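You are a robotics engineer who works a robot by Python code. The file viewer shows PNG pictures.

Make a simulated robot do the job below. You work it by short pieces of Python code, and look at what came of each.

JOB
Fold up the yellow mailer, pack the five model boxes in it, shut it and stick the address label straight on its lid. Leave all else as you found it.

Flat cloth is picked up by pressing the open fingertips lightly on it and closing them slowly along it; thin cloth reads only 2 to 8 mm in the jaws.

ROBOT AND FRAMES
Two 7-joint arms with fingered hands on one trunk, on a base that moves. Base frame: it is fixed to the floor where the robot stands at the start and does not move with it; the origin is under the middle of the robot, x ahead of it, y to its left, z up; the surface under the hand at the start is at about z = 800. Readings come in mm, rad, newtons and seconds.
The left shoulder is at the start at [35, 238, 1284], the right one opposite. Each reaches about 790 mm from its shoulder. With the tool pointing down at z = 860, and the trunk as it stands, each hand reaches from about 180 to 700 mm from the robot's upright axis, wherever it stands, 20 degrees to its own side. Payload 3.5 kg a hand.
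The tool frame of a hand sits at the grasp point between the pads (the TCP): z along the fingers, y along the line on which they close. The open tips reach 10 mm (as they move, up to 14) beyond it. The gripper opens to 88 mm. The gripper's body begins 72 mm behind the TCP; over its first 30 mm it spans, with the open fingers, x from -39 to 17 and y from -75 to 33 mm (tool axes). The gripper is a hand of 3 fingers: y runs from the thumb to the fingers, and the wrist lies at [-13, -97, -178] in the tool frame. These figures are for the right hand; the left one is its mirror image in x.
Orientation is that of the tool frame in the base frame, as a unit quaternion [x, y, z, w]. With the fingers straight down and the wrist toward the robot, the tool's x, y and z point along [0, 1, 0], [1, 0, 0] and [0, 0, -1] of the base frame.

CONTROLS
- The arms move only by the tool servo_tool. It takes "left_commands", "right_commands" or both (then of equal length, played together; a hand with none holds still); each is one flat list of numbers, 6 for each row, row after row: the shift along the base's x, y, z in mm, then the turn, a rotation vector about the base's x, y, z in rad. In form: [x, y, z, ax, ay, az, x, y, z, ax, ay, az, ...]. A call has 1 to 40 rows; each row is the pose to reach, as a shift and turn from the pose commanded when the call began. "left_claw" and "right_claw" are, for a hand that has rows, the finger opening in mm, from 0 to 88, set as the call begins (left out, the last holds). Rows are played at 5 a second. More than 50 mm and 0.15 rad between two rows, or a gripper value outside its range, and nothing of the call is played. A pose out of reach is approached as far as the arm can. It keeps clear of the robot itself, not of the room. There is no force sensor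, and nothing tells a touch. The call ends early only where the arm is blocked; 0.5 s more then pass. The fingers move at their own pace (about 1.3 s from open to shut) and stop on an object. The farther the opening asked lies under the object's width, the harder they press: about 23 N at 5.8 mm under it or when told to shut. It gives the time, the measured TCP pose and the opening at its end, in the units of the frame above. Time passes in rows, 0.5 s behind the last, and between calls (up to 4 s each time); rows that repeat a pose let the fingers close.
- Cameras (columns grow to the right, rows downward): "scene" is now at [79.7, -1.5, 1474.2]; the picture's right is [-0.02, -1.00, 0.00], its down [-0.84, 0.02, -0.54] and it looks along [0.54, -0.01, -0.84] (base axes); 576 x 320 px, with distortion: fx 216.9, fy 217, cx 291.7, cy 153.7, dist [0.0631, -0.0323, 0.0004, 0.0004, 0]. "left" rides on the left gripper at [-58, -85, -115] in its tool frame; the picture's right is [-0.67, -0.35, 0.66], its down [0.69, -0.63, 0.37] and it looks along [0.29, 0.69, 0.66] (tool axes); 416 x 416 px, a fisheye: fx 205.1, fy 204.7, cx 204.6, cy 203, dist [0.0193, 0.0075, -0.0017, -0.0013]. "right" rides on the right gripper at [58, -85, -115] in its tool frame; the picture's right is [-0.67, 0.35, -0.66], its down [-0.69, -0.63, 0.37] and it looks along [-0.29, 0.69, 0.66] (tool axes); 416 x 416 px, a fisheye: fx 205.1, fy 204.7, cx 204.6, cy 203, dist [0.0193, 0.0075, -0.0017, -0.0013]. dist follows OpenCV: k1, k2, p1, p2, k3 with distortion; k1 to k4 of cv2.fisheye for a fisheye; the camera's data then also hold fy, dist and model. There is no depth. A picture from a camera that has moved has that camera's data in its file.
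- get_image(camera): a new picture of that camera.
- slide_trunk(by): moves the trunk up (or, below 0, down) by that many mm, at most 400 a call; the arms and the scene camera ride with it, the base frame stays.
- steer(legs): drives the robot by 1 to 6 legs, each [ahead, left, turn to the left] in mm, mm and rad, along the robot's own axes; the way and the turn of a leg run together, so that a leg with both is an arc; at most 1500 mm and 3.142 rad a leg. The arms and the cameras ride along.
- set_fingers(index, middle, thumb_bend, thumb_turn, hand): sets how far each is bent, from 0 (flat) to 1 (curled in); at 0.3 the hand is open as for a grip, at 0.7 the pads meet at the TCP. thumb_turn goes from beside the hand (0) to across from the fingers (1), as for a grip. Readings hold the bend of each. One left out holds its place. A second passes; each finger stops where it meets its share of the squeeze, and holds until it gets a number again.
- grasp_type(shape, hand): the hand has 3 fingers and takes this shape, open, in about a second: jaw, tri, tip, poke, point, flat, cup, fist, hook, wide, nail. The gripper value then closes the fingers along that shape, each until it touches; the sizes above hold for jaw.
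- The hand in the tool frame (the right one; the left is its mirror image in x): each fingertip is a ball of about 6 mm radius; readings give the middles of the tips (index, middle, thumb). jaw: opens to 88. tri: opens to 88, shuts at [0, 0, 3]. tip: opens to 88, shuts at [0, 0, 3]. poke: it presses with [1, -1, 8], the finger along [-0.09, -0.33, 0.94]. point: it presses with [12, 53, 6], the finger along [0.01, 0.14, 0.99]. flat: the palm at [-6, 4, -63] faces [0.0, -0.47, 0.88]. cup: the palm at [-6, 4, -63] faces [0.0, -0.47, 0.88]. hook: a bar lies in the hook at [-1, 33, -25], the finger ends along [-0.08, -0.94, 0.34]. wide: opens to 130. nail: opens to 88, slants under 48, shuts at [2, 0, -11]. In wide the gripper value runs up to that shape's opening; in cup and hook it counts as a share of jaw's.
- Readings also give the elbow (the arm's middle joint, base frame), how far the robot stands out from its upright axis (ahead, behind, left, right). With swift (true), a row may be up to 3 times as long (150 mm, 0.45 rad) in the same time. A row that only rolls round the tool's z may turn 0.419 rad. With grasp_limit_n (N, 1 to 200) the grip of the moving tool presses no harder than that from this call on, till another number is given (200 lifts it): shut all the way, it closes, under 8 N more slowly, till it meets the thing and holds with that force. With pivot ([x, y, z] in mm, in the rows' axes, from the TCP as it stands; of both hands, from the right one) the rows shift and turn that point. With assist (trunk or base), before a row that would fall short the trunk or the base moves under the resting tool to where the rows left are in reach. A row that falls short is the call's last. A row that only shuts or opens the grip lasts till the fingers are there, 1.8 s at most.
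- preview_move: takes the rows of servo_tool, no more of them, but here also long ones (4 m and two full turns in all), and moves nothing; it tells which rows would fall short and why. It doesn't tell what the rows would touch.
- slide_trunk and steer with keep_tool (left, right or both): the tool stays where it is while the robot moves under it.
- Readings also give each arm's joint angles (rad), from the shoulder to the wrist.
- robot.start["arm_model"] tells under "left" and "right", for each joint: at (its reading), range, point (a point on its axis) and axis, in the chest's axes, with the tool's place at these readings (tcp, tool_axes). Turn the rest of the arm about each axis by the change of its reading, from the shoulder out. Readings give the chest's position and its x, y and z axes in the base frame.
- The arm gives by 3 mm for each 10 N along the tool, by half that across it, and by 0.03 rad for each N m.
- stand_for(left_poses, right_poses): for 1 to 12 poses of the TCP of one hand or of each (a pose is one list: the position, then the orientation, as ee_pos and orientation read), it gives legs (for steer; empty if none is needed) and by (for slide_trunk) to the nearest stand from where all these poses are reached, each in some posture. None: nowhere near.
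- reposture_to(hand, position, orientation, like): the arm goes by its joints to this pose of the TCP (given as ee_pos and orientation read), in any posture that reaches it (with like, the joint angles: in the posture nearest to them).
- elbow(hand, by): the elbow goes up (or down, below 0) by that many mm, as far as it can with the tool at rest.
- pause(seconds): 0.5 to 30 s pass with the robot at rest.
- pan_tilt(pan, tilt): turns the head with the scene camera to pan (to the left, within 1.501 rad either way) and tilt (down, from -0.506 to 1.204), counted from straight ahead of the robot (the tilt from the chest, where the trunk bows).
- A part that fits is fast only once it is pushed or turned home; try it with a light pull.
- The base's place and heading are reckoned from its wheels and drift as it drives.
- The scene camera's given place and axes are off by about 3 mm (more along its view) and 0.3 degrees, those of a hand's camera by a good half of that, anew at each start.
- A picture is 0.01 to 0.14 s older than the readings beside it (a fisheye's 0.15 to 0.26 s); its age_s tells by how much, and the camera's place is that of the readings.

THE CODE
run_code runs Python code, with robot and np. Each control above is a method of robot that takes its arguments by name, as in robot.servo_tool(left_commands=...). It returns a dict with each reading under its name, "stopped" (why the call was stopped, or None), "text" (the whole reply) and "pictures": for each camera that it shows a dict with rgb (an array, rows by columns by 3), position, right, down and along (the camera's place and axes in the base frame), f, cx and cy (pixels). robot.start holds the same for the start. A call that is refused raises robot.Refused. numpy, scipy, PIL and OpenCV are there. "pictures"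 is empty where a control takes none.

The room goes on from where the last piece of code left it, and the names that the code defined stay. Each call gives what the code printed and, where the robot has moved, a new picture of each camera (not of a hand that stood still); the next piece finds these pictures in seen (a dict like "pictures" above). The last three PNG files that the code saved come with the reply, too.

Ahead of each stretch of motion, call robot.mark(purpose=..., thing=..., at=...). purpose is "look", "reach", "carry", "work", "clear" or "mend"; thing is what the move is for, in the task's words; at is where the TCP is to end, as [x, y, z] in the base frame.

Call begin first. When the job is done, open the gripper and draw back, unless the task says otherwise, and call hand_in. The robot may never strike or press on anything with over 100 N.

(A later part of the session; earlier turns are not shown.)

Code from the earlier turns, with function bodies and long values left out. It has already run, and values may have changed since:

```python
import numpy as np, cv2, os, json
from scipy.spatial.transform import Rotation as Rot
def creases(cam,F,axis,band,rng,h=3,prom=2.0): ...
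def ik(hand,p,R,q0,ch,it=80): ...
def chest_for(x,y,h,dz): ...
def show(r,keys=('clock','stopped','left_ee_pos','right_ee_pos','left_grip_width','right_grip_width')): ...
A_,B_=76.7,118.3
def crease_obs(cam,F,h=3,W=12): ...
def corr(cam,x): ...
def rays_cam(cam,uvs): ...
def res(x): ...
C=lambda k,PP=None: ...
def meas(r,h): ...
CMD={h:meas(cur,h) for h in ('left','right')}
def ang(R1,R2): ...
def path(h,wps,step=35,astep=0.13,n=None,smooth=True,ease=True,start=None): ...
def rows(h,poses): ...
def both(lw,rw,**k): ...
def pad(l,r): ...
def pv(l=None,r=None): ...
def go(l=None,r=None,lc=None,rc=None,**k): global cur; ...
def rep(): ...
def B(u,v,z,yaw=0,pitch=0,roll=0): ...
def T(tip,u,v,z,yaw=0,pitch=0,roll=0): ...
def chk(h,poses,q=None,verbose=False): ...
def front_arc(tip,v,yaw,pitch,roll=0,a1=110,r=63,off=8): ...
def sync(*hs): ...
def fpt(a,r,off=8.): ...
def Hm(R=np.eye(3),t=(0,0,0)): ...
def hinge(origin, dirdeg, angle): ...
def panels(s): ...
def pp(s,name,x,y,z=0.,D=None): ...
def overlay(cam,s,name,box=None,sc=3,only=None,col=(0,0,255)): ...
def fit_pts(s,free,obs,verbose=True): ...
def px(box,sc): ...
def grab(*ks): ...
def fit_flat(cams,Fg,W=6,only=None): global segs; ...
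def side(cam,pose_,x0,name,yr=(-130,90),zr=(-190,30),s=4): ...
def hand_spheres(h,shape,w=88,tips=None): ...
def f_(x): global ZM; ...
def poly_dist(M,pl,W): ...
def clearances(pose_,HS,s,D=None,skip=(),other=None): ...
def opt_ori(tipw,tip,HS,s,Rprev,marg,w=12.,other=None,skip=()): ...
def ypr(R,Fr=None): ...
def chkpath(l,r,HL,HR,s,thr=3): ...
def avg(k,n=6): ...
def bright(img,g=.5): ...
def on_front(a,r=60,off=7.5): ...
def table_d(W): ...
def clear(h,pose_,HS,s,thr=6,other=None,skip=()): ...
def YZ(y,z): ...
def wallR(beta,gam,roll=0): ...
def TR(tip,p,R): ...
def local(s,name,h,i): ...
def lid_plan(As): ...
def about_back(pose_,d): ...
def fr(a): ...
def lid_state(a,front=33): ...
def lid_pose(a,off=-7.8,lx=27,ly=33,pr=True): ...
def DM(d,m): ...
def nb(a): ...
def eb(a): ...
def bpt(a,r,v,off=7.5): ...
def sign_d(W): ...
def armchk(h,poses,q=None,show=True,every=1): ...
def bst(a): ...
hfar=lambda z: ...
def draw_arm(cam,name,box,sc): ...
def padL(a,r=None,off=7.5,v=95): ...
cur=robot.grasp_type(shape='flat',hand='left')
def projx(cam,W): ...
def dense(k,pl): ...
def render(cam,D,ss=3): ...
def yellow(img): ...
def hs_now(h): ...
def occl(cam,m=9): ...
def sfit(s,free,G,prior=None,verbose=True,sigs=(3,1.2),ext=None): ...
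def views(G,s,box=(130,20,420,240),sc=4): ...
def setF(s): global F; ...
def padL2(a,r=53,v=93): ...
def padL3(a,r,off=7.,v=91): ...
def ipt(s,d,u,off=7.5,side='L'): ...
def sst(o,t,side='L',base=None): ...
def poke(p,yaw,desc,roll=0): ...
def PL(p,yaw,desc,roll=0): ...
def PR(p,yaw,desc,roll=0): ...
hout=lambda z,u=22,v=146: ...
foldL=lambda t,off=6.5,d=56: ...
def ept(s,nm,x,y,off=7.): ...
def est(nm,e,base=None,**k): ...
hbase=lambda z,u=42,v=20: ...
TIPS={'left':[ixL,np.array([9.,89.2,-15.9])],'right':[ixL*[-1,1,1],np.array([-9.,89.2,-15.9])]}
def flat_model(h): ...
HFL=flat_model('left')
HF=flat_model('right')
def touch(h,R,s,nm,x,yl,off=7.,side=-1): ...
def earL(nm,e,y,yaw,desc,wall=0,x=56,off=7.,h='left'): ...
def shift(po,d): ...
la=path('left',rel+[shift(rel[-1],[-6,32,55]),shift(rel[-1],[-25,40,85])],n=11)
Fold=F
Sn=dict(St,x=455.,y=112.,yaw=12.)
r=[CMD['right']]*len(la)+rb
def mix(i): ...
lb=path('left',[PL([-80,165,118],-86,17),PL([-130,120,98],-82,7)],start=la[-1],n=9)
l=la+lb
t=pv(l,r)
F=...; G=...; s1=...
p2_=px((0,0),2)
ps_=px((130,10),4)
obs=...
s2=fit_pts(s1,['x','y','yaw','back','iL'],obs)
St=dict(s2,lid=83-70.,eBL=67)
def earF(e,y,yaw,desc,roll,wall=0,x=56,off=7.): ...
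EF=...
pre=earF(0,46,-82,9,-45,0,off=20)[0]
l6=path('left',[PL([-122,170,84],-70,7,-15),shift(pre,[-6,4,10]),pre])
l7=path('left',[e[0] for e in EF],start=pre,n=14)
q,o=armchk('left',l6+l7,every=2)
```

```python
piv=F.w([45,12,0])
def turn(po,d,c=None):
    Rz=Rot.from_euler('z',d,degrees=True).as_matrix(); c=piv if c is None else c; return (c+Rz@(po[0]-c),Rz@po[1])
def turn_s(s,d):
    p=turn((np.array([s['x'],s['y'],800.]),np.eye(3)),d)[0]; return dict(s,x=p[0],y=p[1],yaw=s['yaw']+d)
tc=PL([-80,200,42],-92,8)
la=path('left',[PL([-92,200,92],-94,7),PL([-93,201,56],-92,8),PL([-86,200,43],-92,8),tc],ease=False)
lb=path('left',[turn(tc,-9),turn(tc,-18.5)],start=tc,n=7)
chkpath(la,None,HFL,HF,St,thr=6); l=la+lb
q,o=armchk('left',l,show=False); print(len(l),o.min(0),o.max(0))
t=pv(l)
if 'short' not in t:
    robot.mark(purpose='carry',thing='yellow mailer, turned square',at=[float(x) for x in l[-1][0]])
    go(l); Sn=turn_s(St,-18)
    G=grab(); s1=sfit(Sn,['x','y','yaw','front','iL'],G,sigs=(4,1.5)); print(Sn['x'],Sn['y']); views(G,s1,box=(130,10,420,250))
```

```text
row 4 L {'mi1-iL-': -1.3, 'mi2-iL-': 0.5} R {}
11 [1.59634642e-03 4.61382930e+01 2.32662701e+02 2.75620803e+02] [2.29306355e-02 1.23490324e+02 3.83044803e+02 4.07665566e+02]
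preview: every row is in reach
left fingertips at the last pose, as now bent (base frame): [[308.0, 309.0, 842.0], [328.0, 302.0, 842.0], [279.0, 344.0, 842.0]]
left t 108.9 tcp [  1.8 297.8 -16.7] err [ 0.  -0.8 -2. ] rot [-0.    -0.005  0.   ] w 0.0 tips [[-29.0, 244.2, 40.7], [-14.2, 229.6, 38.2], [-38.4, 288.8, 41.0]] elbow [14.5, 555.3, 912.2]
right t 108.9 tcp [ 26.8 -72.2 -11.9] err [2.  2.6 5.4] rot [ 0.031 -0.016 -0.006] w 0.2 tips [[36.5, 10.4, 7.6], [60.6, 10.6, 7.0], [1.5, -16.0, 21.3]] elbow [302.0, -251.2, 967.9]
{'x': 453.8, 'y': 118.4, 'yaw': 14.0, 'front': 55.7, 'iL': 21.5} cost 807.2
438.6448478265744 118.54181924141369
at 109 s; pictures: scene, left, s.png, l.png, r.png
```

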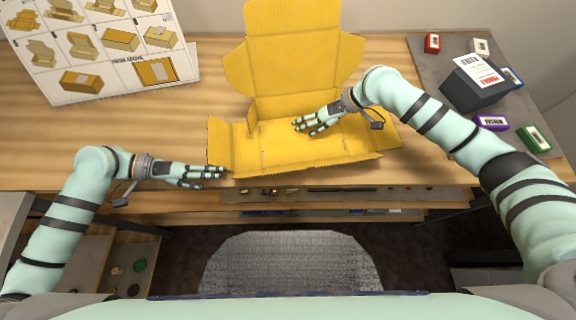

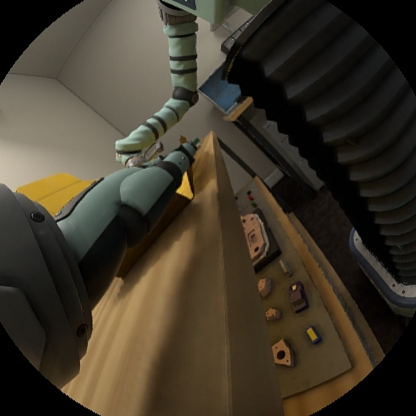

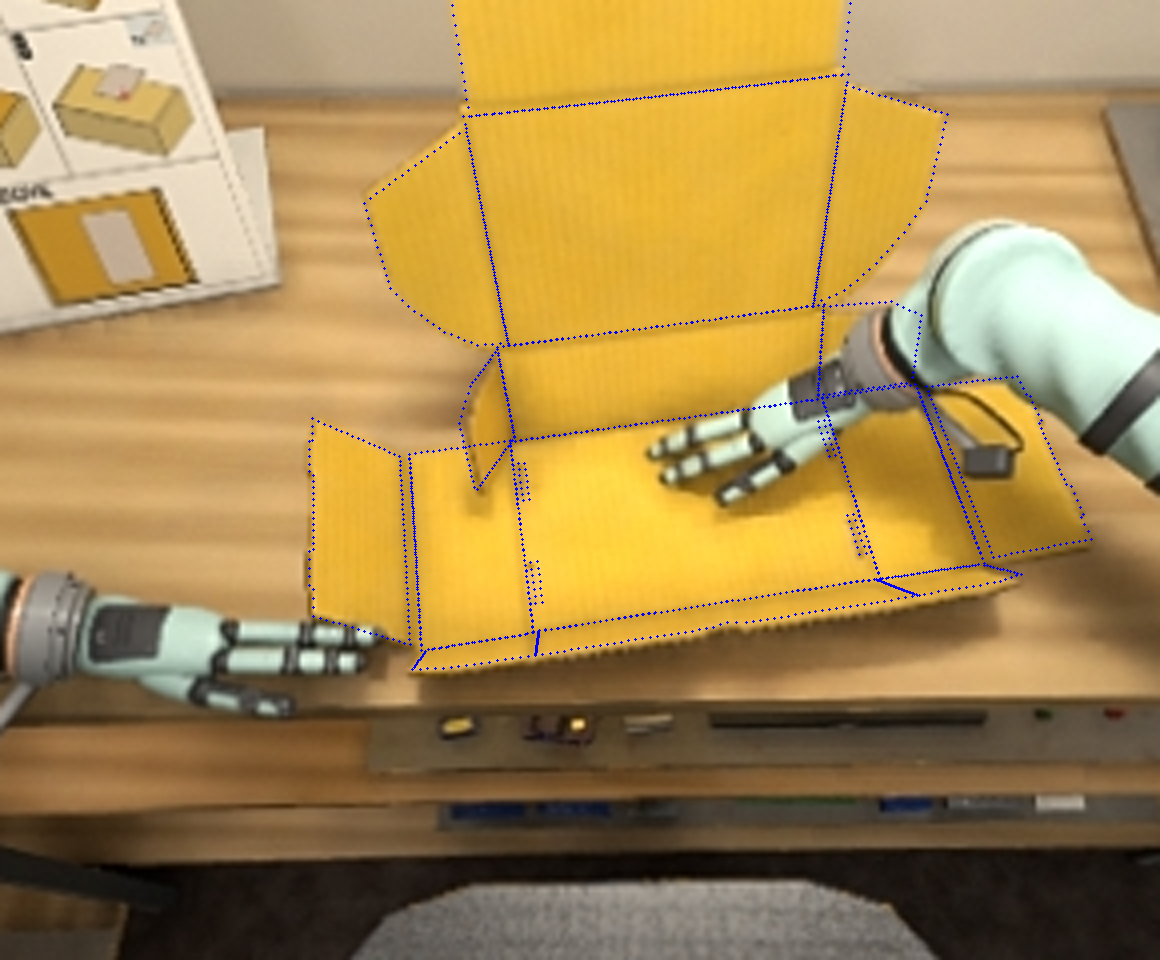

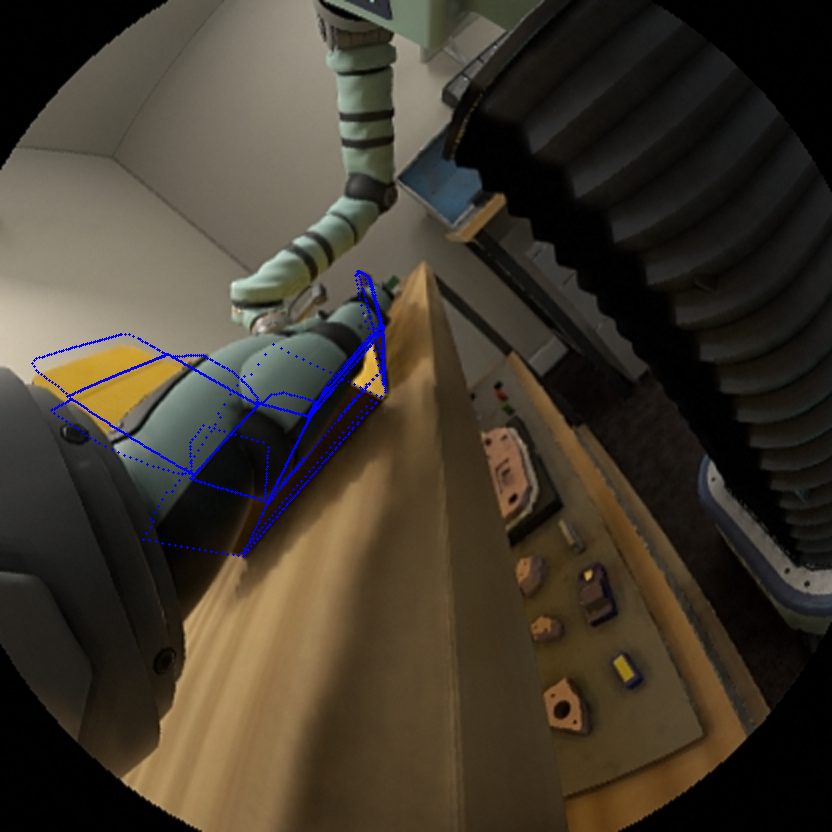

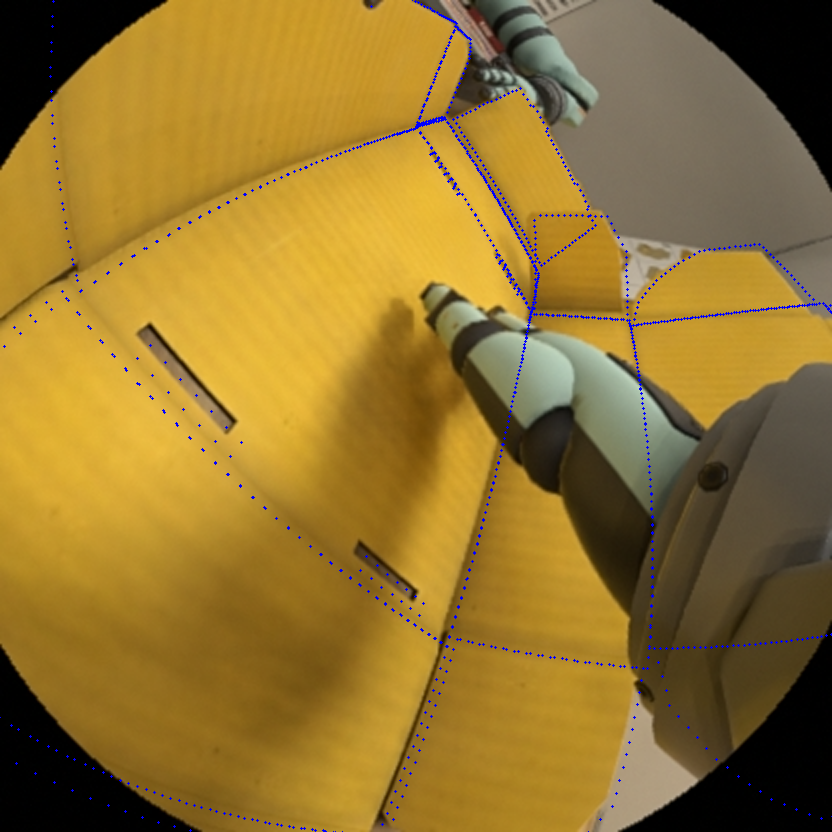

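```python
def slots(cam,pts,side=-1,sc=2):
    f=px((0,0),sc); return [(cam,f(*p),'base',u,side*112.1,0) for p,u in zip(pts,(-56,-25,25,56)) if p]
obs=slots(G['right'],[(145,329),(233,427),(358,547),(415,596)])+[(G['right'],p2_(636,314),'back',73,110,1.5),(G['right'],p2_(519,89),'iL',70.5,71.5,0),(G['left'],p2_(385,399),'sL',3,74,0),(G['left'],p2_(246,555),'sL',3,-74,0),(G['scene'],ps_(313,419),'iL',70.5,-71.5,0),(G['scene'],ps_(413,673),'eFL',73,55,0),(G['scene'],ps_(1090,547),'iR',70.5,-71.5,0)]
s2=fit_pts(s1,['x','y','yaw','back','iL','front'],obs)
St=dict(s2); setF(St); rep()
EF=[earF(*a) for a in ((0,46,-82,9,-45,0),(18,42,-74,9,-55,6),(38,34,-62,9,-65,9),(62,26,-53,9,-75,7),(90,21,-56,9,-80,2),(118,20,-63,9,-80,-2),(141,22,-70,9,-80,-4))]
for po,s in EF: print(s['eFL'],clear('left',po,HFL,s,thr=6,other=(CMD['right'],HF)))
pre=earF(0,46,-84,9,-40,0,off=17)[0]
l6=path('left',[PL([-98,208,38],-92,9,-10),PL([-120,198,33],-88,9,-28),pre],ease=False); chkpath(l6,None,HFL,HF,St,thr=6)
l7=path('left',[e[0] for e in EF],start=pre,n=14)
q,o=armchk('left',l6+l7,every=3); t=pv(l6+l7)
```

```text
{'x': 450.3, 'y': 120.8, 'yaw': 13.3, 'back': 67.8, 'iL': 21.3, 'front': 54.0} res px [0.3 0.6 0.1 0.5 3.4 0.5 2.8 2.2 1.1 1.9 0.3]
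left t 108.9 tcp [-79.7 275.6 -16.7] err [ 0.2 -0.8 -2. ] rot [ 0.001 -0.005  0.   ] w 0.0 tips [[-96.0, 216.0, 40.7], [-78.0, 205.5, 38.2], [-116.3, 256.9, 41.0]] elbow [14.5, 555.3, 912.2]
right t 108.9 tcp [ 37.3 -76.4 -11.9] err [1.3 3.  5.4] rot [ 0.034 -0.008 -0.006] w 0.2 tips [[26.0, 6.1, 7.6], [49.3, 12.3, 7.0], [-1.3, -28.3, 21.3]] elbow [302.0, -251.2, 967.9]
0 {'mi1-eFL-': -1.3, 'mi2-eFL-': -0.9, 'ix2-eFL-': 5.4}
18 {'mi2-eFL-': -0.5, 'ix2-eFL-': 5.7}
38 {'mi2-eFL-': -0.5, 'ix2-eFL-': 3.2}
62 {'mi2-eFL-': -0.5, 'ix2-eFL-': 0.4}
90 {'mi2-eFL-': -0.5, 'ix2-eFL-': 1.8}
118 {'mi2-eFL-': -0.5, 'ix2-eFL-': 4.9}
141 {'mi2-eFL-': -0.5}
0 err 0.0 table 46 sign 255 reach 393 wrist [-72. 447.  94.] elbow [ -8. 560. 921.] [-0.07  0.75 -0.06  1.88  2.31 -1.56 -0.89]
3 err 0.0 table 45 sign 300 reach 368 wrist [-116.  440.   86.] elbow [-43. 566. 937.] [-0.2   0.8  -0.11  1.99  2.3  -1.44 -0.61]
6 err 0.1 table 42 sign 313 reach 359 wrist [-127.  412.   79.] elbow [-42. 561. 931.] [-0.19  0.79 -0.2   2.03  2.24 -1.3  -0.35]
9 err 0.0 table 53 sign 324 reach 346 wrist [-137.  407.   87.] elbow [-50. 560. 934.] [-0.22  0.79 -0.19  2.09  2.21 -1.15 -0.14]
12 err 0.0 table 62 sign 350 reach 331 wrist [-161.  388.   83.] elbow [-68. 542. 925.] [-0.27  0.72 -0.21  2.15  2.05 -0.93  0.04]
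15 err 0.0 table 64 sign 368 reach 322 wrist [-174.  350.   78.] elbow [-69. 519. 908.] [-0.27  0.63 -0.29  2.18  1.83 -0.72  0.28]
18 err 0.0 table 41 sign 327 reach 341 wrist [-130.  313.   84.] elbow [ -2. 529. 896.] [-0.04  0.65 -0.43  2.11  1.93 -0.85  0.4 ]
19 err 0.3 table 37 sign 323 reach 345 wrist [-125.  310.   81.] elbow [  5. 530. 895.] [-0.02  0.66 -0.44  2.09  1.97 -0.89  0.38]
preview: every row is in reach
left fingertips at the last pose, as now bent (base frame): [[369.0, 183.0, 862.0], [375.0, 178.0, 842.0], [343.0, 207.0, 891.0]]
at 109 s; pictures: scene
```

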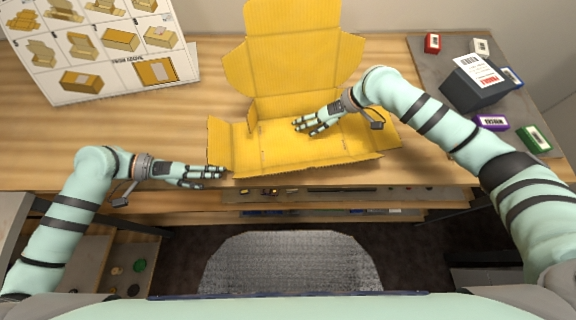

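```python
def wallF(a,r=59,v=55,off=7.):
    return touch('left',poke(0,np.interp(a,[55,143],[-60,-50]),np.interp(a,[55,90,143],[9,12,24]),0),fr(a),'front',r,-v,off)
for a in (55,80,110,130,143): print(a,F.l(wallF(a)[0]+wallF(a)[1]@TIPS['left'][1]).round(0),clear('left',wallF(a),HFL,fr(a),thr=7,other=(CMD['right'],HF)),clear('right',meas(cur,'right'),HF,fr(a),thr=14,skip=('base',)))
l6=path('left',[PL([-100,208,38],-92,9),PL([-124,192,36],-84,9),PL([-128,120,38],-68,9),wallF(55,off=14)],step=30); chkpath(l6,None,HFL,HF,St,thr=6)
l7=path('left',[wallF(a,r) for a,r in ((60,60),(80,60),(100,58),(120,57),(135,57),(146,57))],start=l6[-1],n=11)
q,o=armchk('left',l6+l7,show=False); print(len(l6),o.min(0),o.max(0)); t=pv(l6+l7)
if 'short' not in t:
    robot.mark(purpose='work',thing='front wall of the yellow mailer',at=[float(x) for x in l7[-1][0]])
    go(l6+l7); G=grab(); s1=sfit(fr(140),['x','y','yaw','front'],G,sigs=(3,1.5)); views(G,s1,box=(130,10,420,250))
```

```text
55 [-116.   55.   46.] {'mi2-front-': -0.5, 'mi1-front-': 3.2} {'mi2-table': -0.6, 'ix2-table': -0.5, 'ix1-table': 9.6, 'mi1-table': 11.6}
80 [-94.  55.  58.] {'mi2-front-': -0.5, 'mi1-front-': 6.8} {'mi2-table': -0.6, 'ix2-table': -0.5, 'ix1-table': 9.6, 'mi1-table': 11.6}
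110 [-63.  55.  59.] {'mi2-front-': -0.5} {'mi2-table': -0.6, 'ix2-table': -0.5, 'cam-eFR+': 7.4, 'ix1-table': 9.6, 'mi1-table': 11.6}
130 [-44.  55.  51.] {'mi2-front-': -0.5} {'mi2-table': -0.6, 'ix2-table': -0.5, 'ix1-table': 9.6, 'mi1-table': 11.6}
143 [-34.  55.  43.] {'mi2-front-': -0.5} {'mi2-table': -0.6, 'ix2-table': -0.5, 'ix1-table': 9.6, 'mi1-table': 11.6, 'th0-front+': 11.9}
  row 9 L {'mi2-front-': 5.5} R {}
9 [1.05911747e-03 4.60523833e+01 2.52241130e+02 2.68543607e+02] [2.85933503e-01 1.22761519e+02 4.41276258e+02 3.94827432e+02]
preview: every row is in reach
left fingertips at the last pose, as now bent (base frame): [[388.0, 156.0, 841.0], [406.0, 166.0, 836.0], [343.0, 159.0, 852.0]]
left t 113.5 tcp [-94.6 111.4   5.2] err [-1.  -1.7  1.3] rot [-0.008 -0.008 -0.007] w 0.0 tips [[-55.1, 48.2, 44.6], [-36.2, 51.1, 46.4], [-97.5, 61.2, 55.0]] elbow [-9.1, 412.4, 845.3]
right t 113.5 tcp [ 36.7 -76.  -11.3] err [0.7 3.3 6. ] rot [ 0.037 -0.004 -0.01 ] w 80.5 tips [[26.2, 4.5, 6.6], [46.0, 12.9, 6.6], [-1.6, -27.9, 22.2]] elbow [303.9, -252.2, 966.7]
{'x': 451.7, 'y': 119.5, 'yaw': 13.0, 'front': 134.3} cost 1519.3
at 114 s; pictures: scene, right, left, s.png, l.png, r.png
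```

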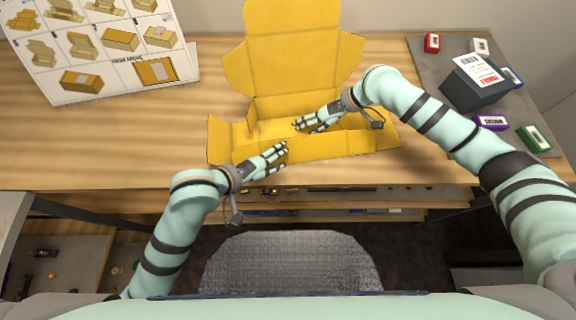

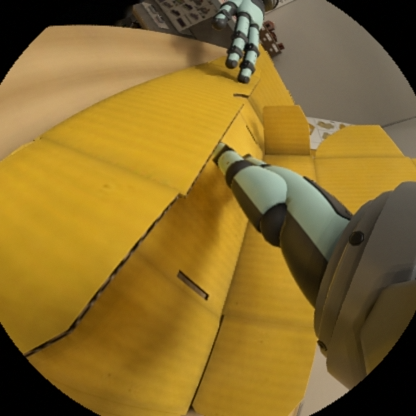

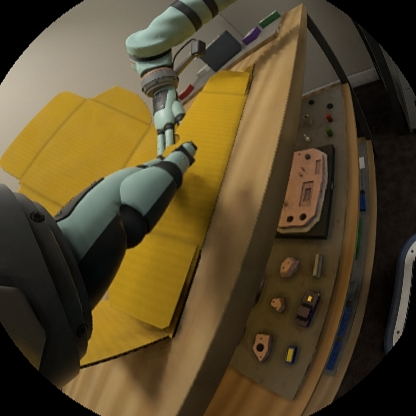

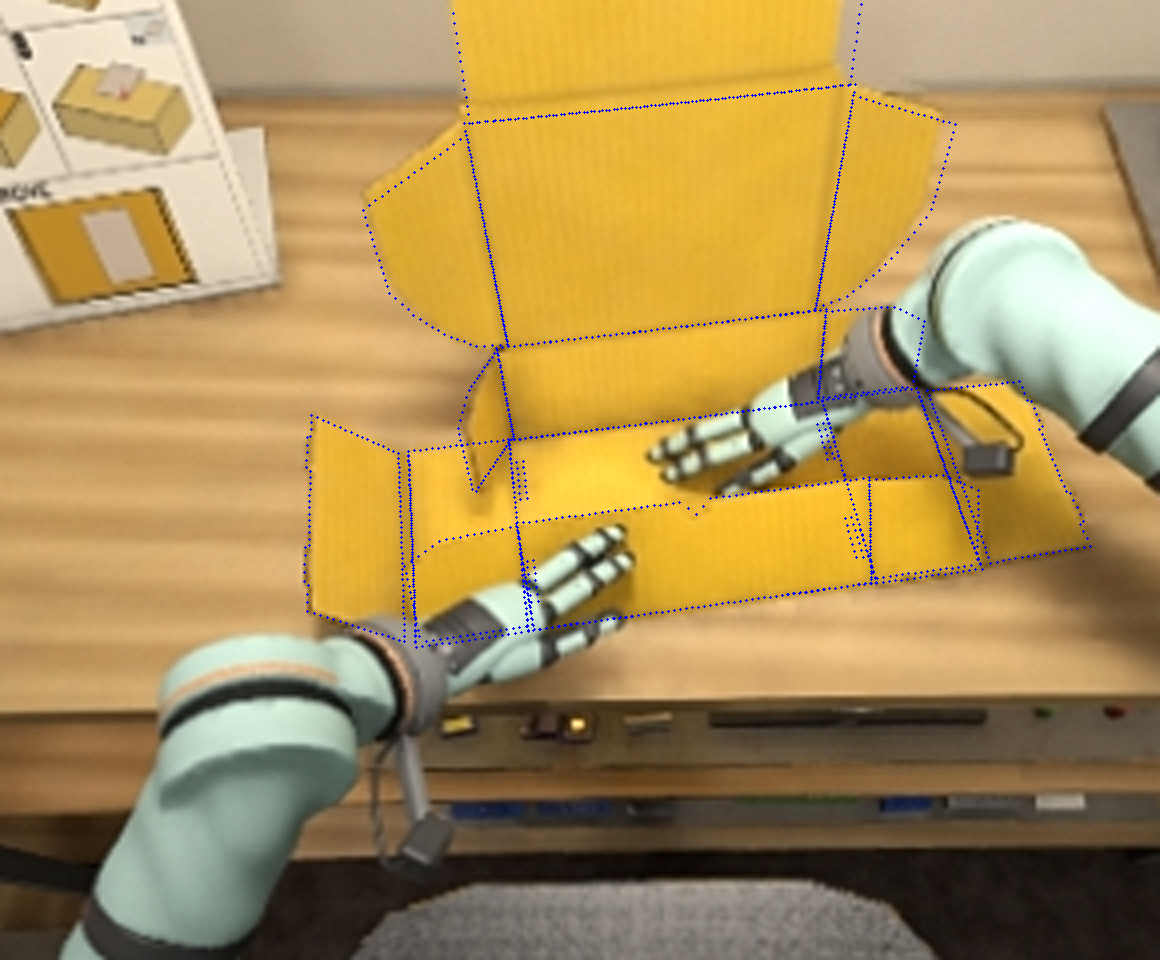

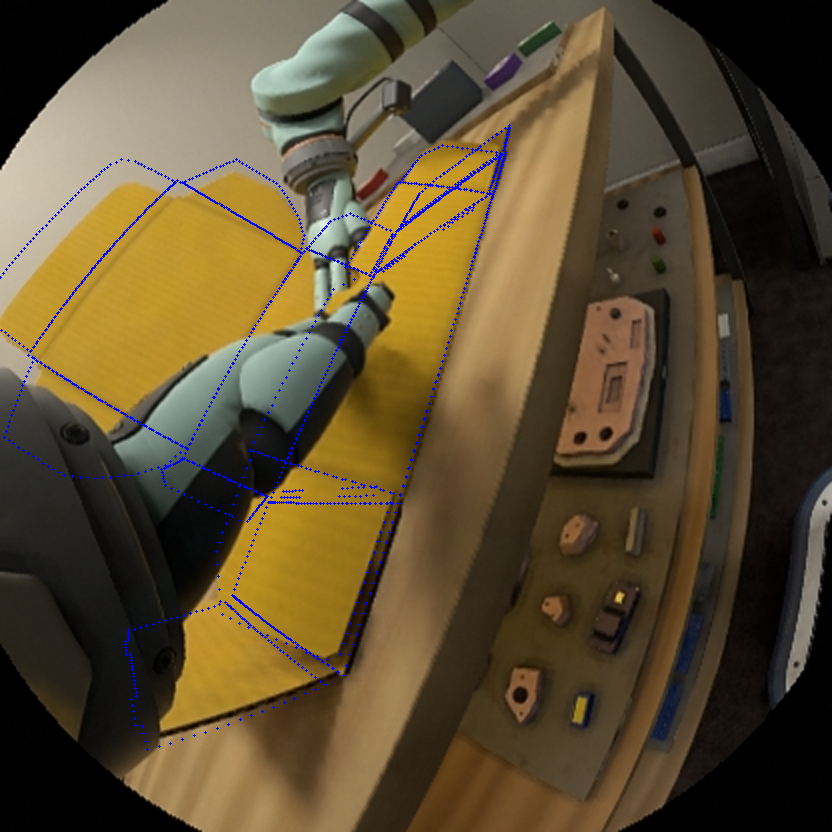

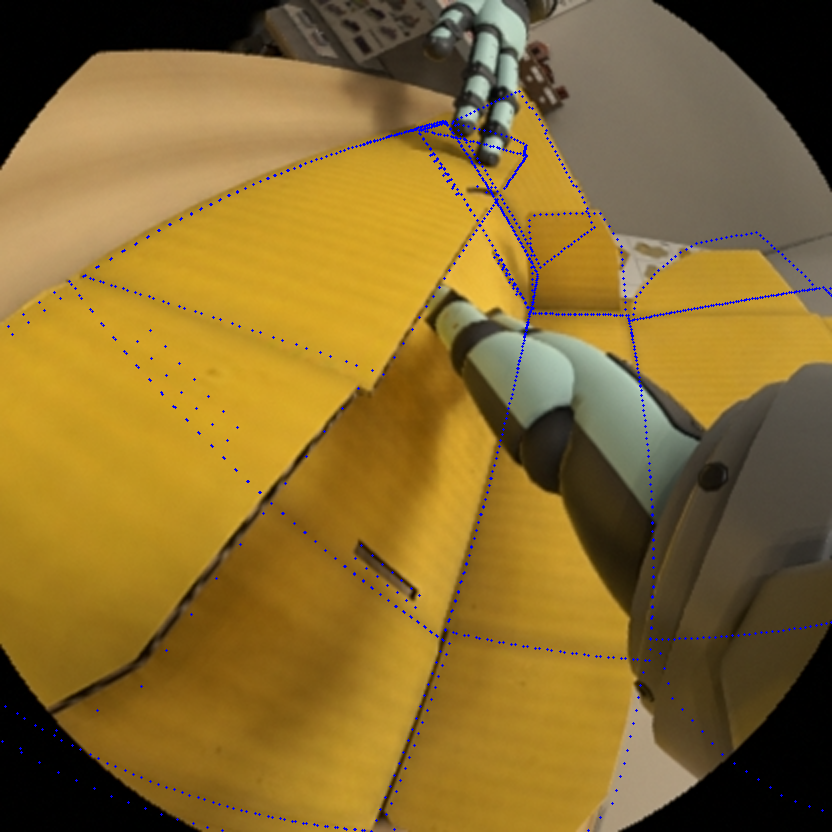

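```python
print(local(s1,'front','left',1))
def wallF2(a,r):
    po=wallF(143,r); n=np.array([np.sin(np.radians(a-143))*0,0,0]); p0=np.array(fpt(143,r,7)); p1_=np.array(fpt(a,r,7)); return shift(po,[p1_[0]-p0[0],0,p1_[1]-p0[1]])
St['front']=68; St['back']=63
EF=[earF(*a) for a in ((0,46,-82,9,-45,0),(18,42,-74,9,-55,5),(38,34,-62,9,-65,7),(62,26,-53,9,-75,5),(90,21,-56,9,-80,0),(118,20,-63,9,-80,-3),(142,21,-70,9,-80,-6))]
la=path('left',[wallF2(156,59)],n=3,ease=False)
lb=path('left',[wallF(a,r) for a,r in ((135,57),(115,56),(95,55),(78,55))]+[wallF(66,55,off=12)],start=la[-1],n=11)
pre=earF(0,46,-82,9,-42,0,off=15)[0]
lc=path('left',[PL([-118,120,44],-72,9,-18),pre],start=lb[-1],step=30); chkpath(lc,None,HFL,HF,St,thr=4)
t=pv(la+lb+lc)
if 'short' not in t:
    robot.mark(purpose='work',thing='front wall of the yellow mailer',at=[float(x) for x in la[-1][0]])
    go(la); Ga=grab('right'); print(fit_pts(fr(140),[],[]) if 0 else ''); overlay(Ga['right'],fr(141),'a.png',sc=2)
    robot.mark(purpose='reach',thing='front-left ear of the yellow mailer',at=[float(x) for x in lc[-1][0]])
    go(lb+lc); G=grab(); s1=sfit(St,['x','y','yaw','front','back','lid','iL'],G,sigs=(3,1.5)); overlay(G['scene'],s1,'s.png',box=(130,10,420,250),sc=4); overlay(G['right'],s1,'r.png',sc=2)
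```

```text
[ 59.5 -52.4  -3.3]
preview: every row is in reach
left fingertips at the last pose, as now bent (base frame): [[291.0, 263.0, 850.0], [308.0, 262.0, 842.0], [258.0, 289.0, 869.0]]
left t 114.7 tcp [-88.1 112.7   1. ] err [-2.1 -0.5  4.4] rot [-0.018 -0.026 -0.016] w 0.0 tips [[-49.8, 49.4, 41.7], [-29.5, 52.8, 43.5], [-92.3, 62.9, 51.3]] elbow [-6.6, 415.8, 844.5]
right t 114.7 tcp [ 34.5 -76.5 -11.3] err [-1.5  2.8  6. ] rot [ 0.037 -0.006 -0.012] w 80.5 tips [[23.9, 4.5, 8.2], [45.7, 11.2, 6.8], [-3.7, -28.4, 22.1]] elbow [303.9, -252.2, 966.7]

left t 119.3 tcp [-166.8  231.1    4. ] err [ 0.8  0.5 -1.2] rot [ 0.003  0.002 -0.003] w 0.0 tips [[-122.3, 176.2, 50.1], [-107.1, 171.1, 37.8], [-148.5, 208.7, 68.6]] elbow [3.8, 624.2, 996.9]
right t 119.3 tcp [ 37.5 -77.8 -12.7] err [1.5 1.6 4.6] rot [ 0.037 -0.006 -0.01 ] w 0.1 tips [[26.8, 5.9, 8.8], [47.0, 12.1, 5.5], [-0.8, -29.7, 20.7]] elbow [301.9, -252.3, 967.2]
{'x': 454.4, 'y': 117.2, 'yaw': 13.2, 'front': 75.7, 'back': 69.5, 'lid': 0.7, 'iL': 22.7} cost 772.2
at 119 s; pictures: scene, right, left, a.png, s.png, r.png
```

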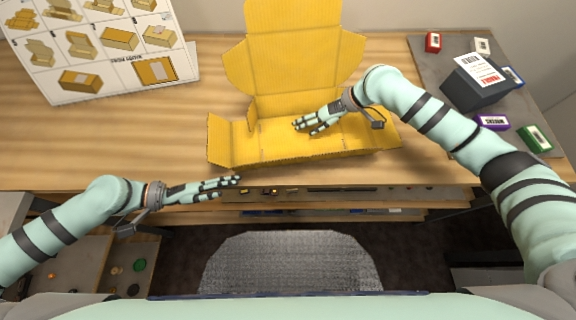

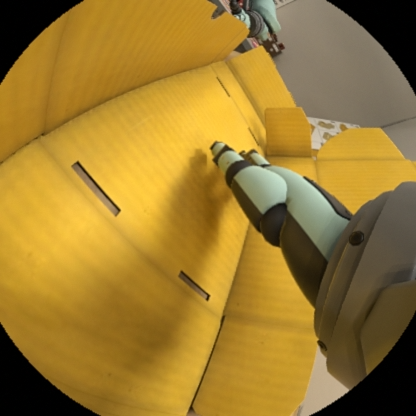

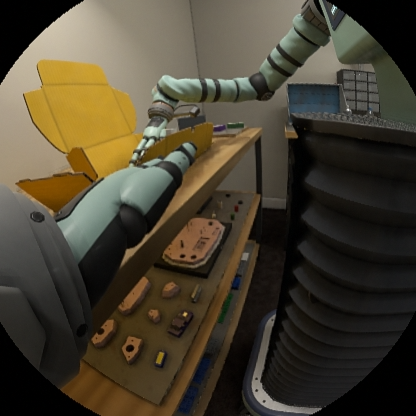

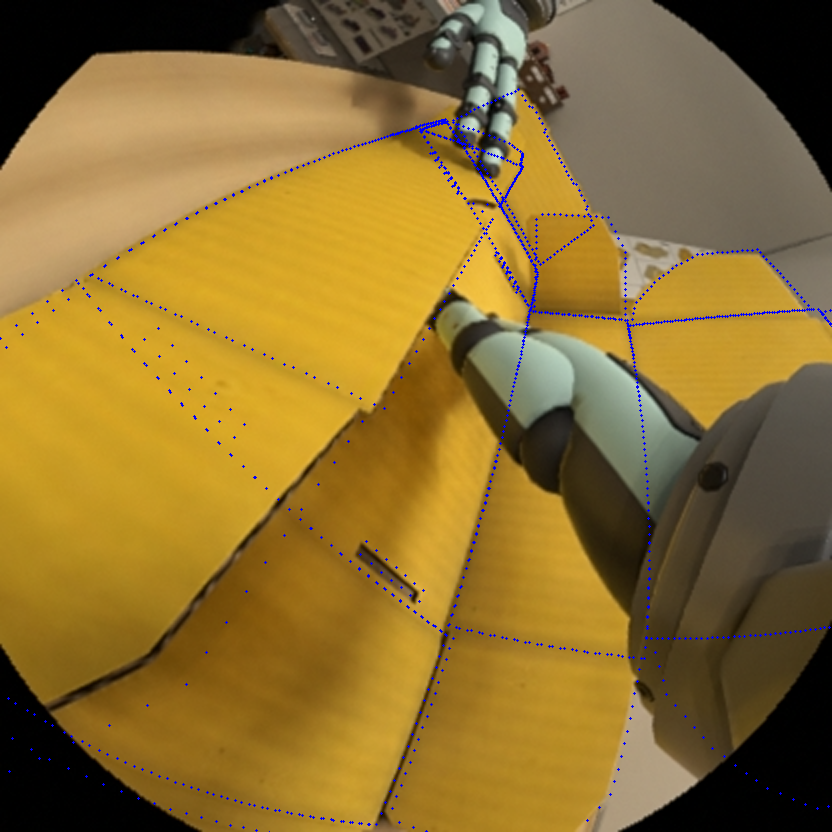

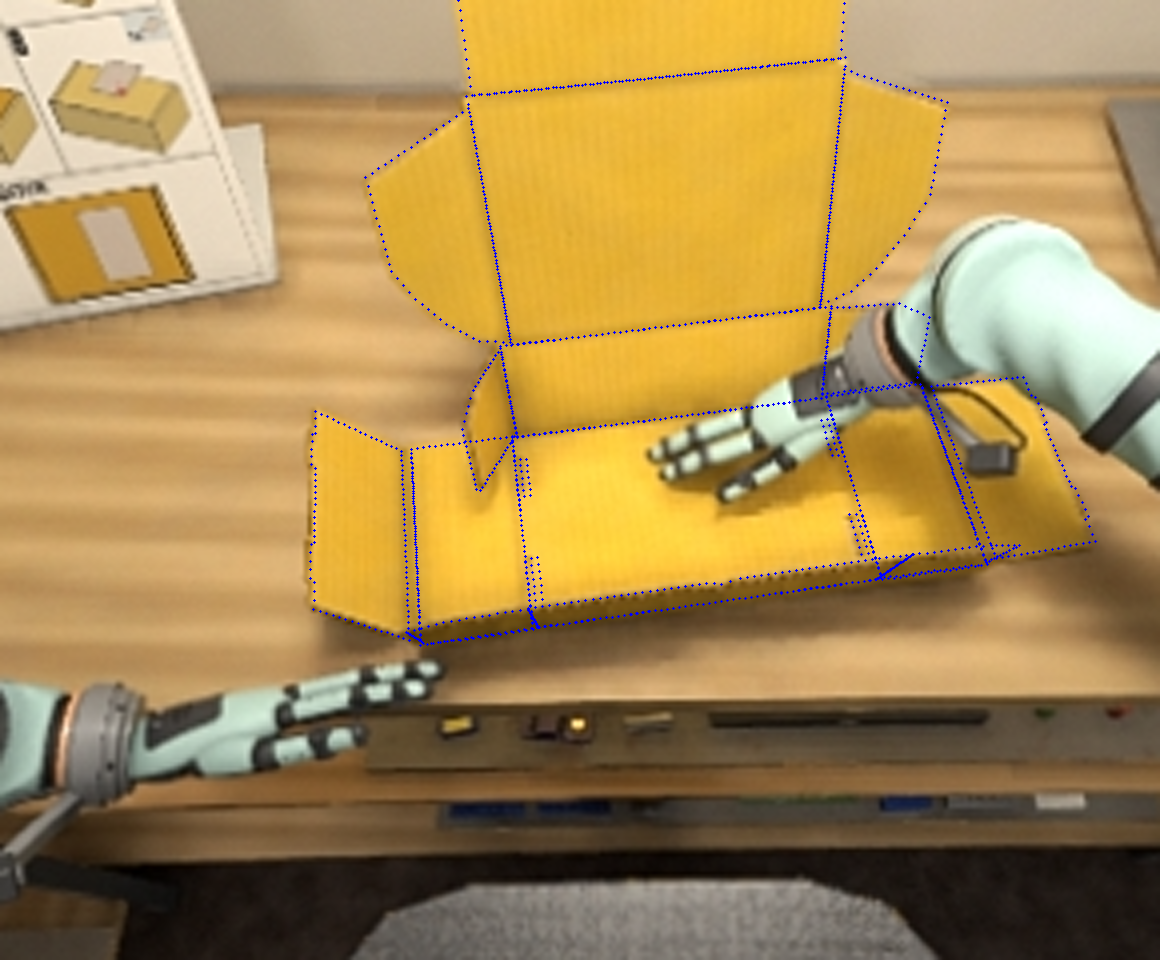

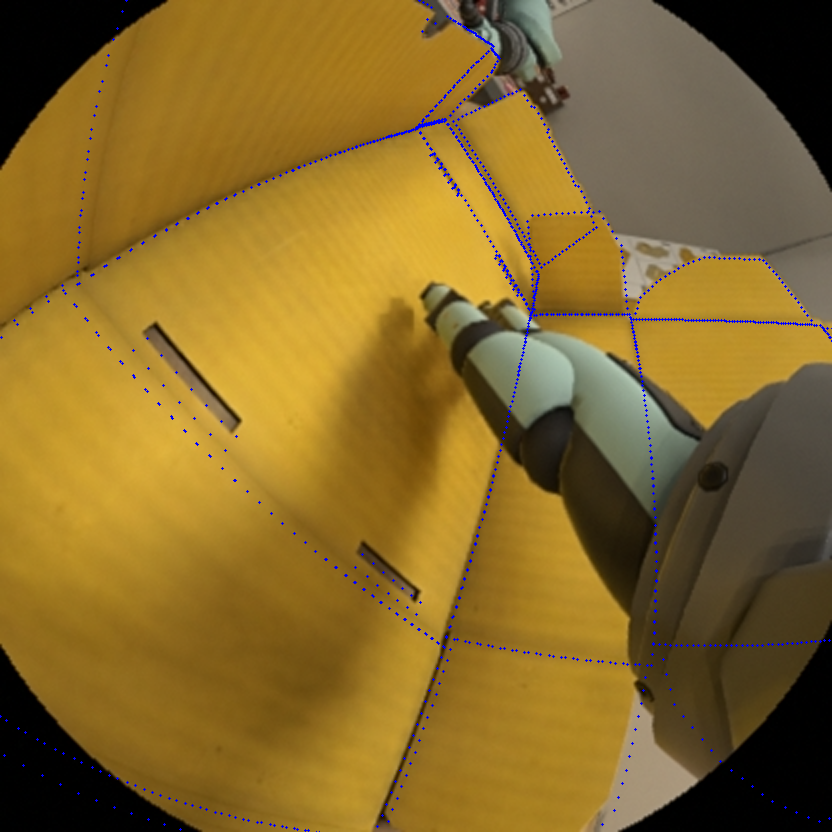

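```python
obs=slots(G['right'],[(150,327),(237,426),(360,547),(417,597)])+[(G['scene'],ps_(316,410),'iL',70.5,-71.5,0),(G['scene'],ps_(314,607),'iL',70.5,71.5,0),(G['scene'],ps_(1093,545),'iR',70.5,-71.5,0)]
s2=fit_pts(s1,['x','y','yaw','iL'],obs); St=dict(s2,front=74,lid=1,fL=10); setF(St)
EF=[earF(*a) for a in ((0,46,-82,9,-45,0),(18,42,-74,9,-55,4),(38,35,-62,9,-65,6),(62,29,-53,9,-75,4),(90,25,-56,9,-80,0),(118,24,-63,9,-80,-3),(143,24,-70,9,-80,-6))]
for po,s in EF: print(s['eFL'],F.l(po[0]+po[1]@TIPS['left'][1]).round(0),clear('left',po,HFL,s,thr=4,other=(CMD['right'],HF)))
l7=path('left',[e[0] for e in EF],n=14); t=pv(l7)
if 'short' not in t:
    robot.mark(purpose='work',thing='front-left ear of the yellow mailer',at=[float(x) for x in l7[-1][0]])
    go(l7); G=grab(); s1=est('eFL',140,front=68); views(G,s1,box=(130,10,420,250))
```

```text
{'x': 452.6, 'y': 120.8, 'yaw': 12.8, 'iL': 27.4} res px [1.1 0.7 0.3 0.7 0.8 0.5 0.7]
0 [-96. 171.  44.] {'mi2-eFL-': -0.5, 'mi1-eFL-': -0.2}
18 [-75. 170.  44.] {'mi2-eFL-': -0.5}
38 [-54. 163.  40.] {'mi2-eFL-': -0.5, 'mi0-iL+': 0.7}
62 [-36. 148.  35.] {'mi2-eFL-': -0.5, 'ix2-eFL-': 3.3, 'mi0-iL+': 3.9, 'palm-iL+': 4.0}
90 [-27. 122.  35.] {'mi2-eFL-': -0.5, 'ix2-eFL-': 1.8}
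118 [-31.  94.  35.] {'mi2-eFL-': -0.5, 'ix2-eFL-': 1.6}
143 [-46.  73.  33.] {'mi2-eFL-': -0.5, 'flange-iL-': -0.5, 'ix2-eFL-': 1.9}
preview: every row is in reach
left fingertips at the last pose, as now bent (base frame): [[385.0, 184.0, 851.0], [392.0, 181.0, 832.0], [359.0, 208.0, 880.0]]
left t 122.6 tcp [-129.5  107.    38.2] err [ 0.4 -1.2 -1.6] rot [-0.     0.001 -0.004] w 0.0 tips [[-51.9, 76.6, 50.7], [-44.5, 72.1, 31.4], [-72.0, 105.6, 79.6]] elbow [84.8, 590.6, 959.2]
right t 122.6 tcp [ 34.2 -75.8 -12.3] err [-0.2  2.8  5. ] rot [ 0.041 -0.006 -0.008] w 80.8 tips [[22.7, 4.1, 7.6], [42.3, 12.4, 5.7], [-4.7, -28.2, 21.3]] elbow [302.4, -251.6, 968.6]
at 123 s; pictures: scene, right, left, s.png, l.png, r.png
```

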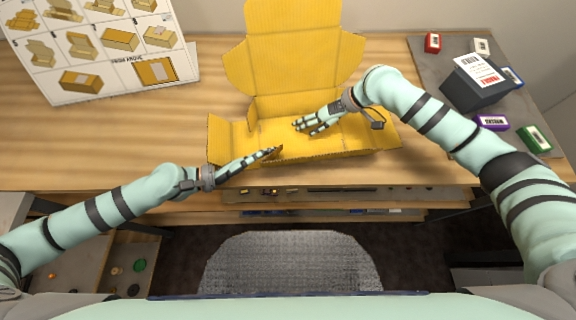

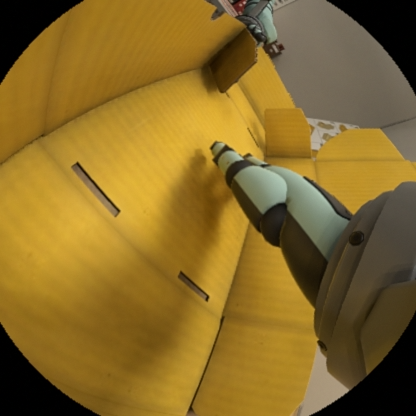

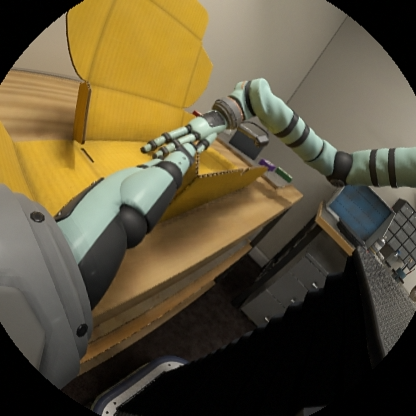

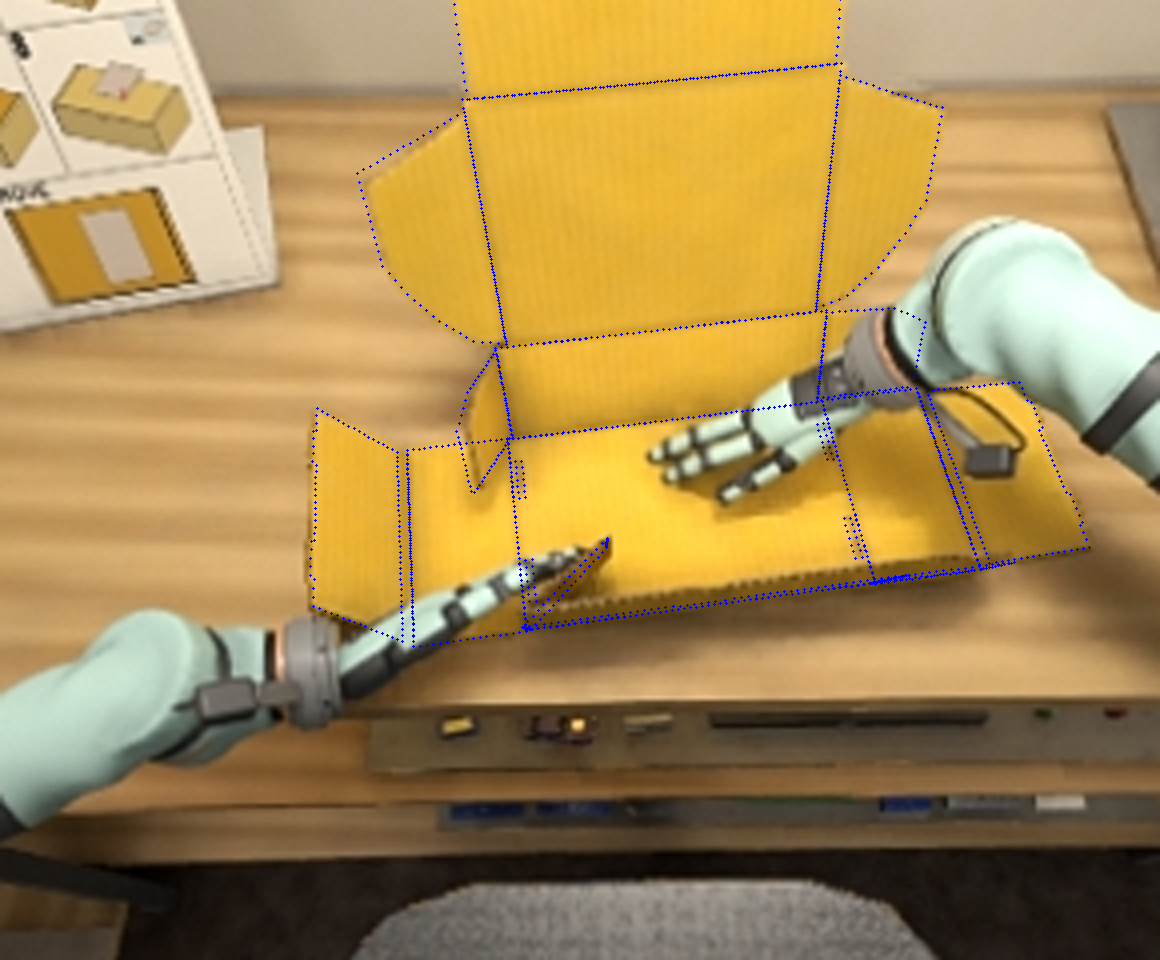

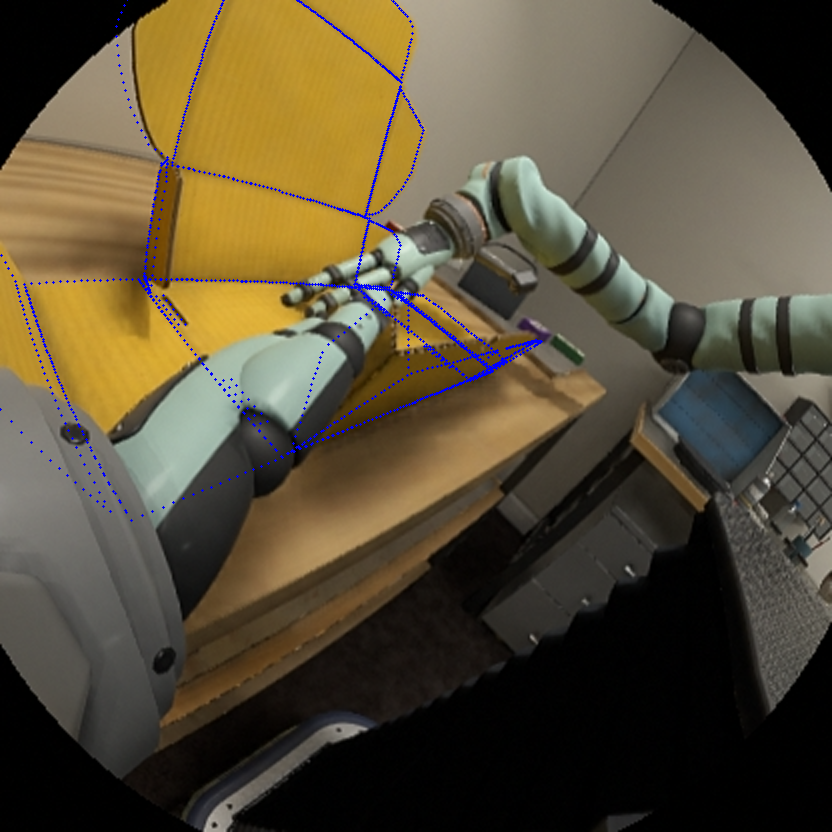

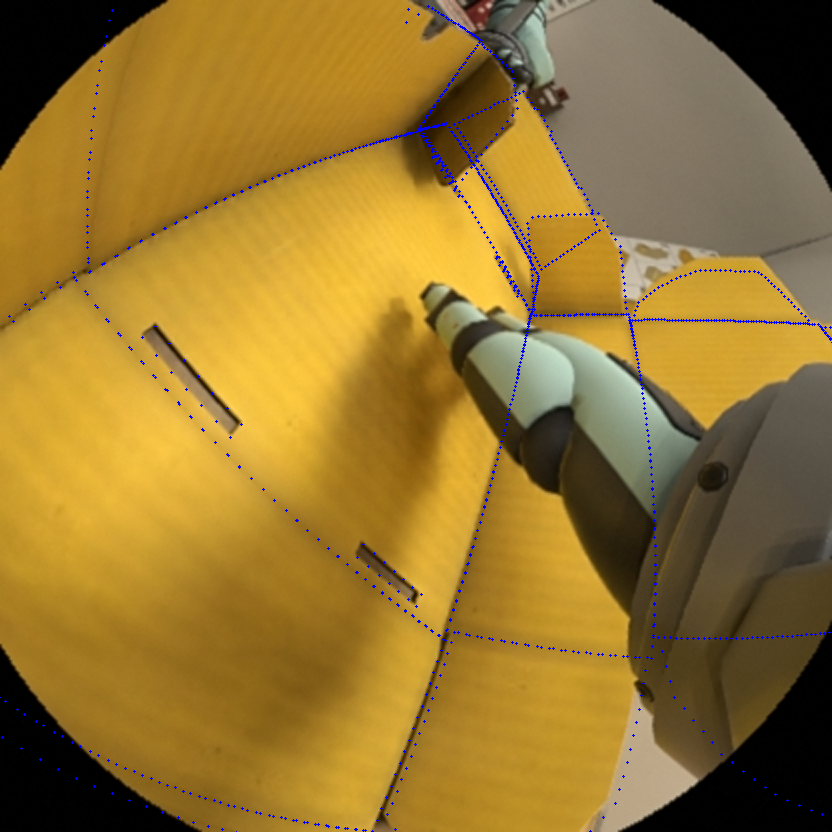

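```python
St.update(front=75,eFL=76,eBL=76,fL=20,sL=27.5,iL=27.5)
def WZ(w,z,u,side='L'): return [u,(B_-w)*(1 if side=='L' else -1),z]
def jaw(pt,pitch,op,u=0,side='L',tz=3.):
    """thumb tip at (w,z), jaw closing line tilted up by pitch"""
    return T([0,-(op/2+6),tz],*WZ(pt[0],pt[1],u,side),-90 if side=='L' else 90,pitch,0)
def wz(p): return np.array([B_-abs(p[1]),p[2]])
J0=jaw((-146,50),58,66); HJ66=hand_spheres('left','jaw',66)
rel=[earF(118,24,-63,9,-80,0)[0],earF(92,25,-56,9,-80,0)[0],earF(72,27,-53,9,-76,0,off=11)[0]]
la=path('left',rel,n=7)
lb=path('left',[PL([-92,215,52],-58,9,-70),PL([-85,250,105],-72,-2,-38),J0],start=la[-1],step=40,astep=.14)
chkpath(lb,None,HFL,HF,St,thr=7); print(clear('left',J0,HJ66,St,thr=12),clear('left',J0,hand_spheres('left','jaw',88),St,thr=12))
q,o=armchk('left',la+lb,show=False); print(len(lb),o.min(0),o.max(0)); t=pv(la+lb)
if 'short' not in t:
    robot.mark(purpose='reach',thing='left side wall of the yellow mailer',at=[float(x) for x in lb[-1][0]])
    go(la+lb); cur=robot.grasp_type(shape='jaw',hand='left'); print(cur['left_fingertips'],cur['left_grip_width'])
    G=grab(); s1=sfit(St,['x','y','yaw','front','back','lid','iL','fL','eFL','eBL'],G,sigs=(2,1.2)); views(G,s1,box=(130,10,420,250))
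```

```text
{} {}
14 [1.12802277e-03 2.24868042e+01 1.64644012e+02 3.12641676e+02] [2.99306275e-01 1.01286270e+02 3.83795924e+02 4.54860708e+02]
preview: every row is in reach
left fingertips at the last pose, as now bent (base frame): [[395.0, 333.0, 964.0], [415.0, 329.0, 969.0], [364.0, 361.0, 945.0]]
left t 127.3 tcp [-1.000e-01  2.438e+02  8.480e+01] err [-0.1 -2.3  0.1] rot [ 0.008 -0.001 -0.003] w 0.0 tips [[-10.1, 218.0, 164.5], [8.4, 210.8, 168.8], [-34.3, 252.1, 146.3]] elbow [81.6, 536.8, 901.4]
right t 127.3 tcp [ 36.1 -75.5 -12.6] err [1.7 3.1 4.7] rot [ 0.035 -0.005 -0.006] w 80.8 tips [[23.1, 6.6, 9.7], [43.4, 14.1, 5.5], [-2.9, -27.8, 20.7]] elbow [301.5, -252.8, 966.9]
[[-4.1, 50.2, 2.3], [9.4, 52.8, 3.4], [-8.4, -42.5, 3.4]] 82.1
{'x': 456.3, 'y': 118.4, 'yaw': 13.3, 'front': 74.0, 'back': 66.6, 'lid': 5.9, 'iL': 26.9, 'fL': 27.9, 'eFL': 109.9, 'eBL': 73.5} cost 1171.8
at 128 s; pictures: scene, right, left, s.png, l.png, r.png
```

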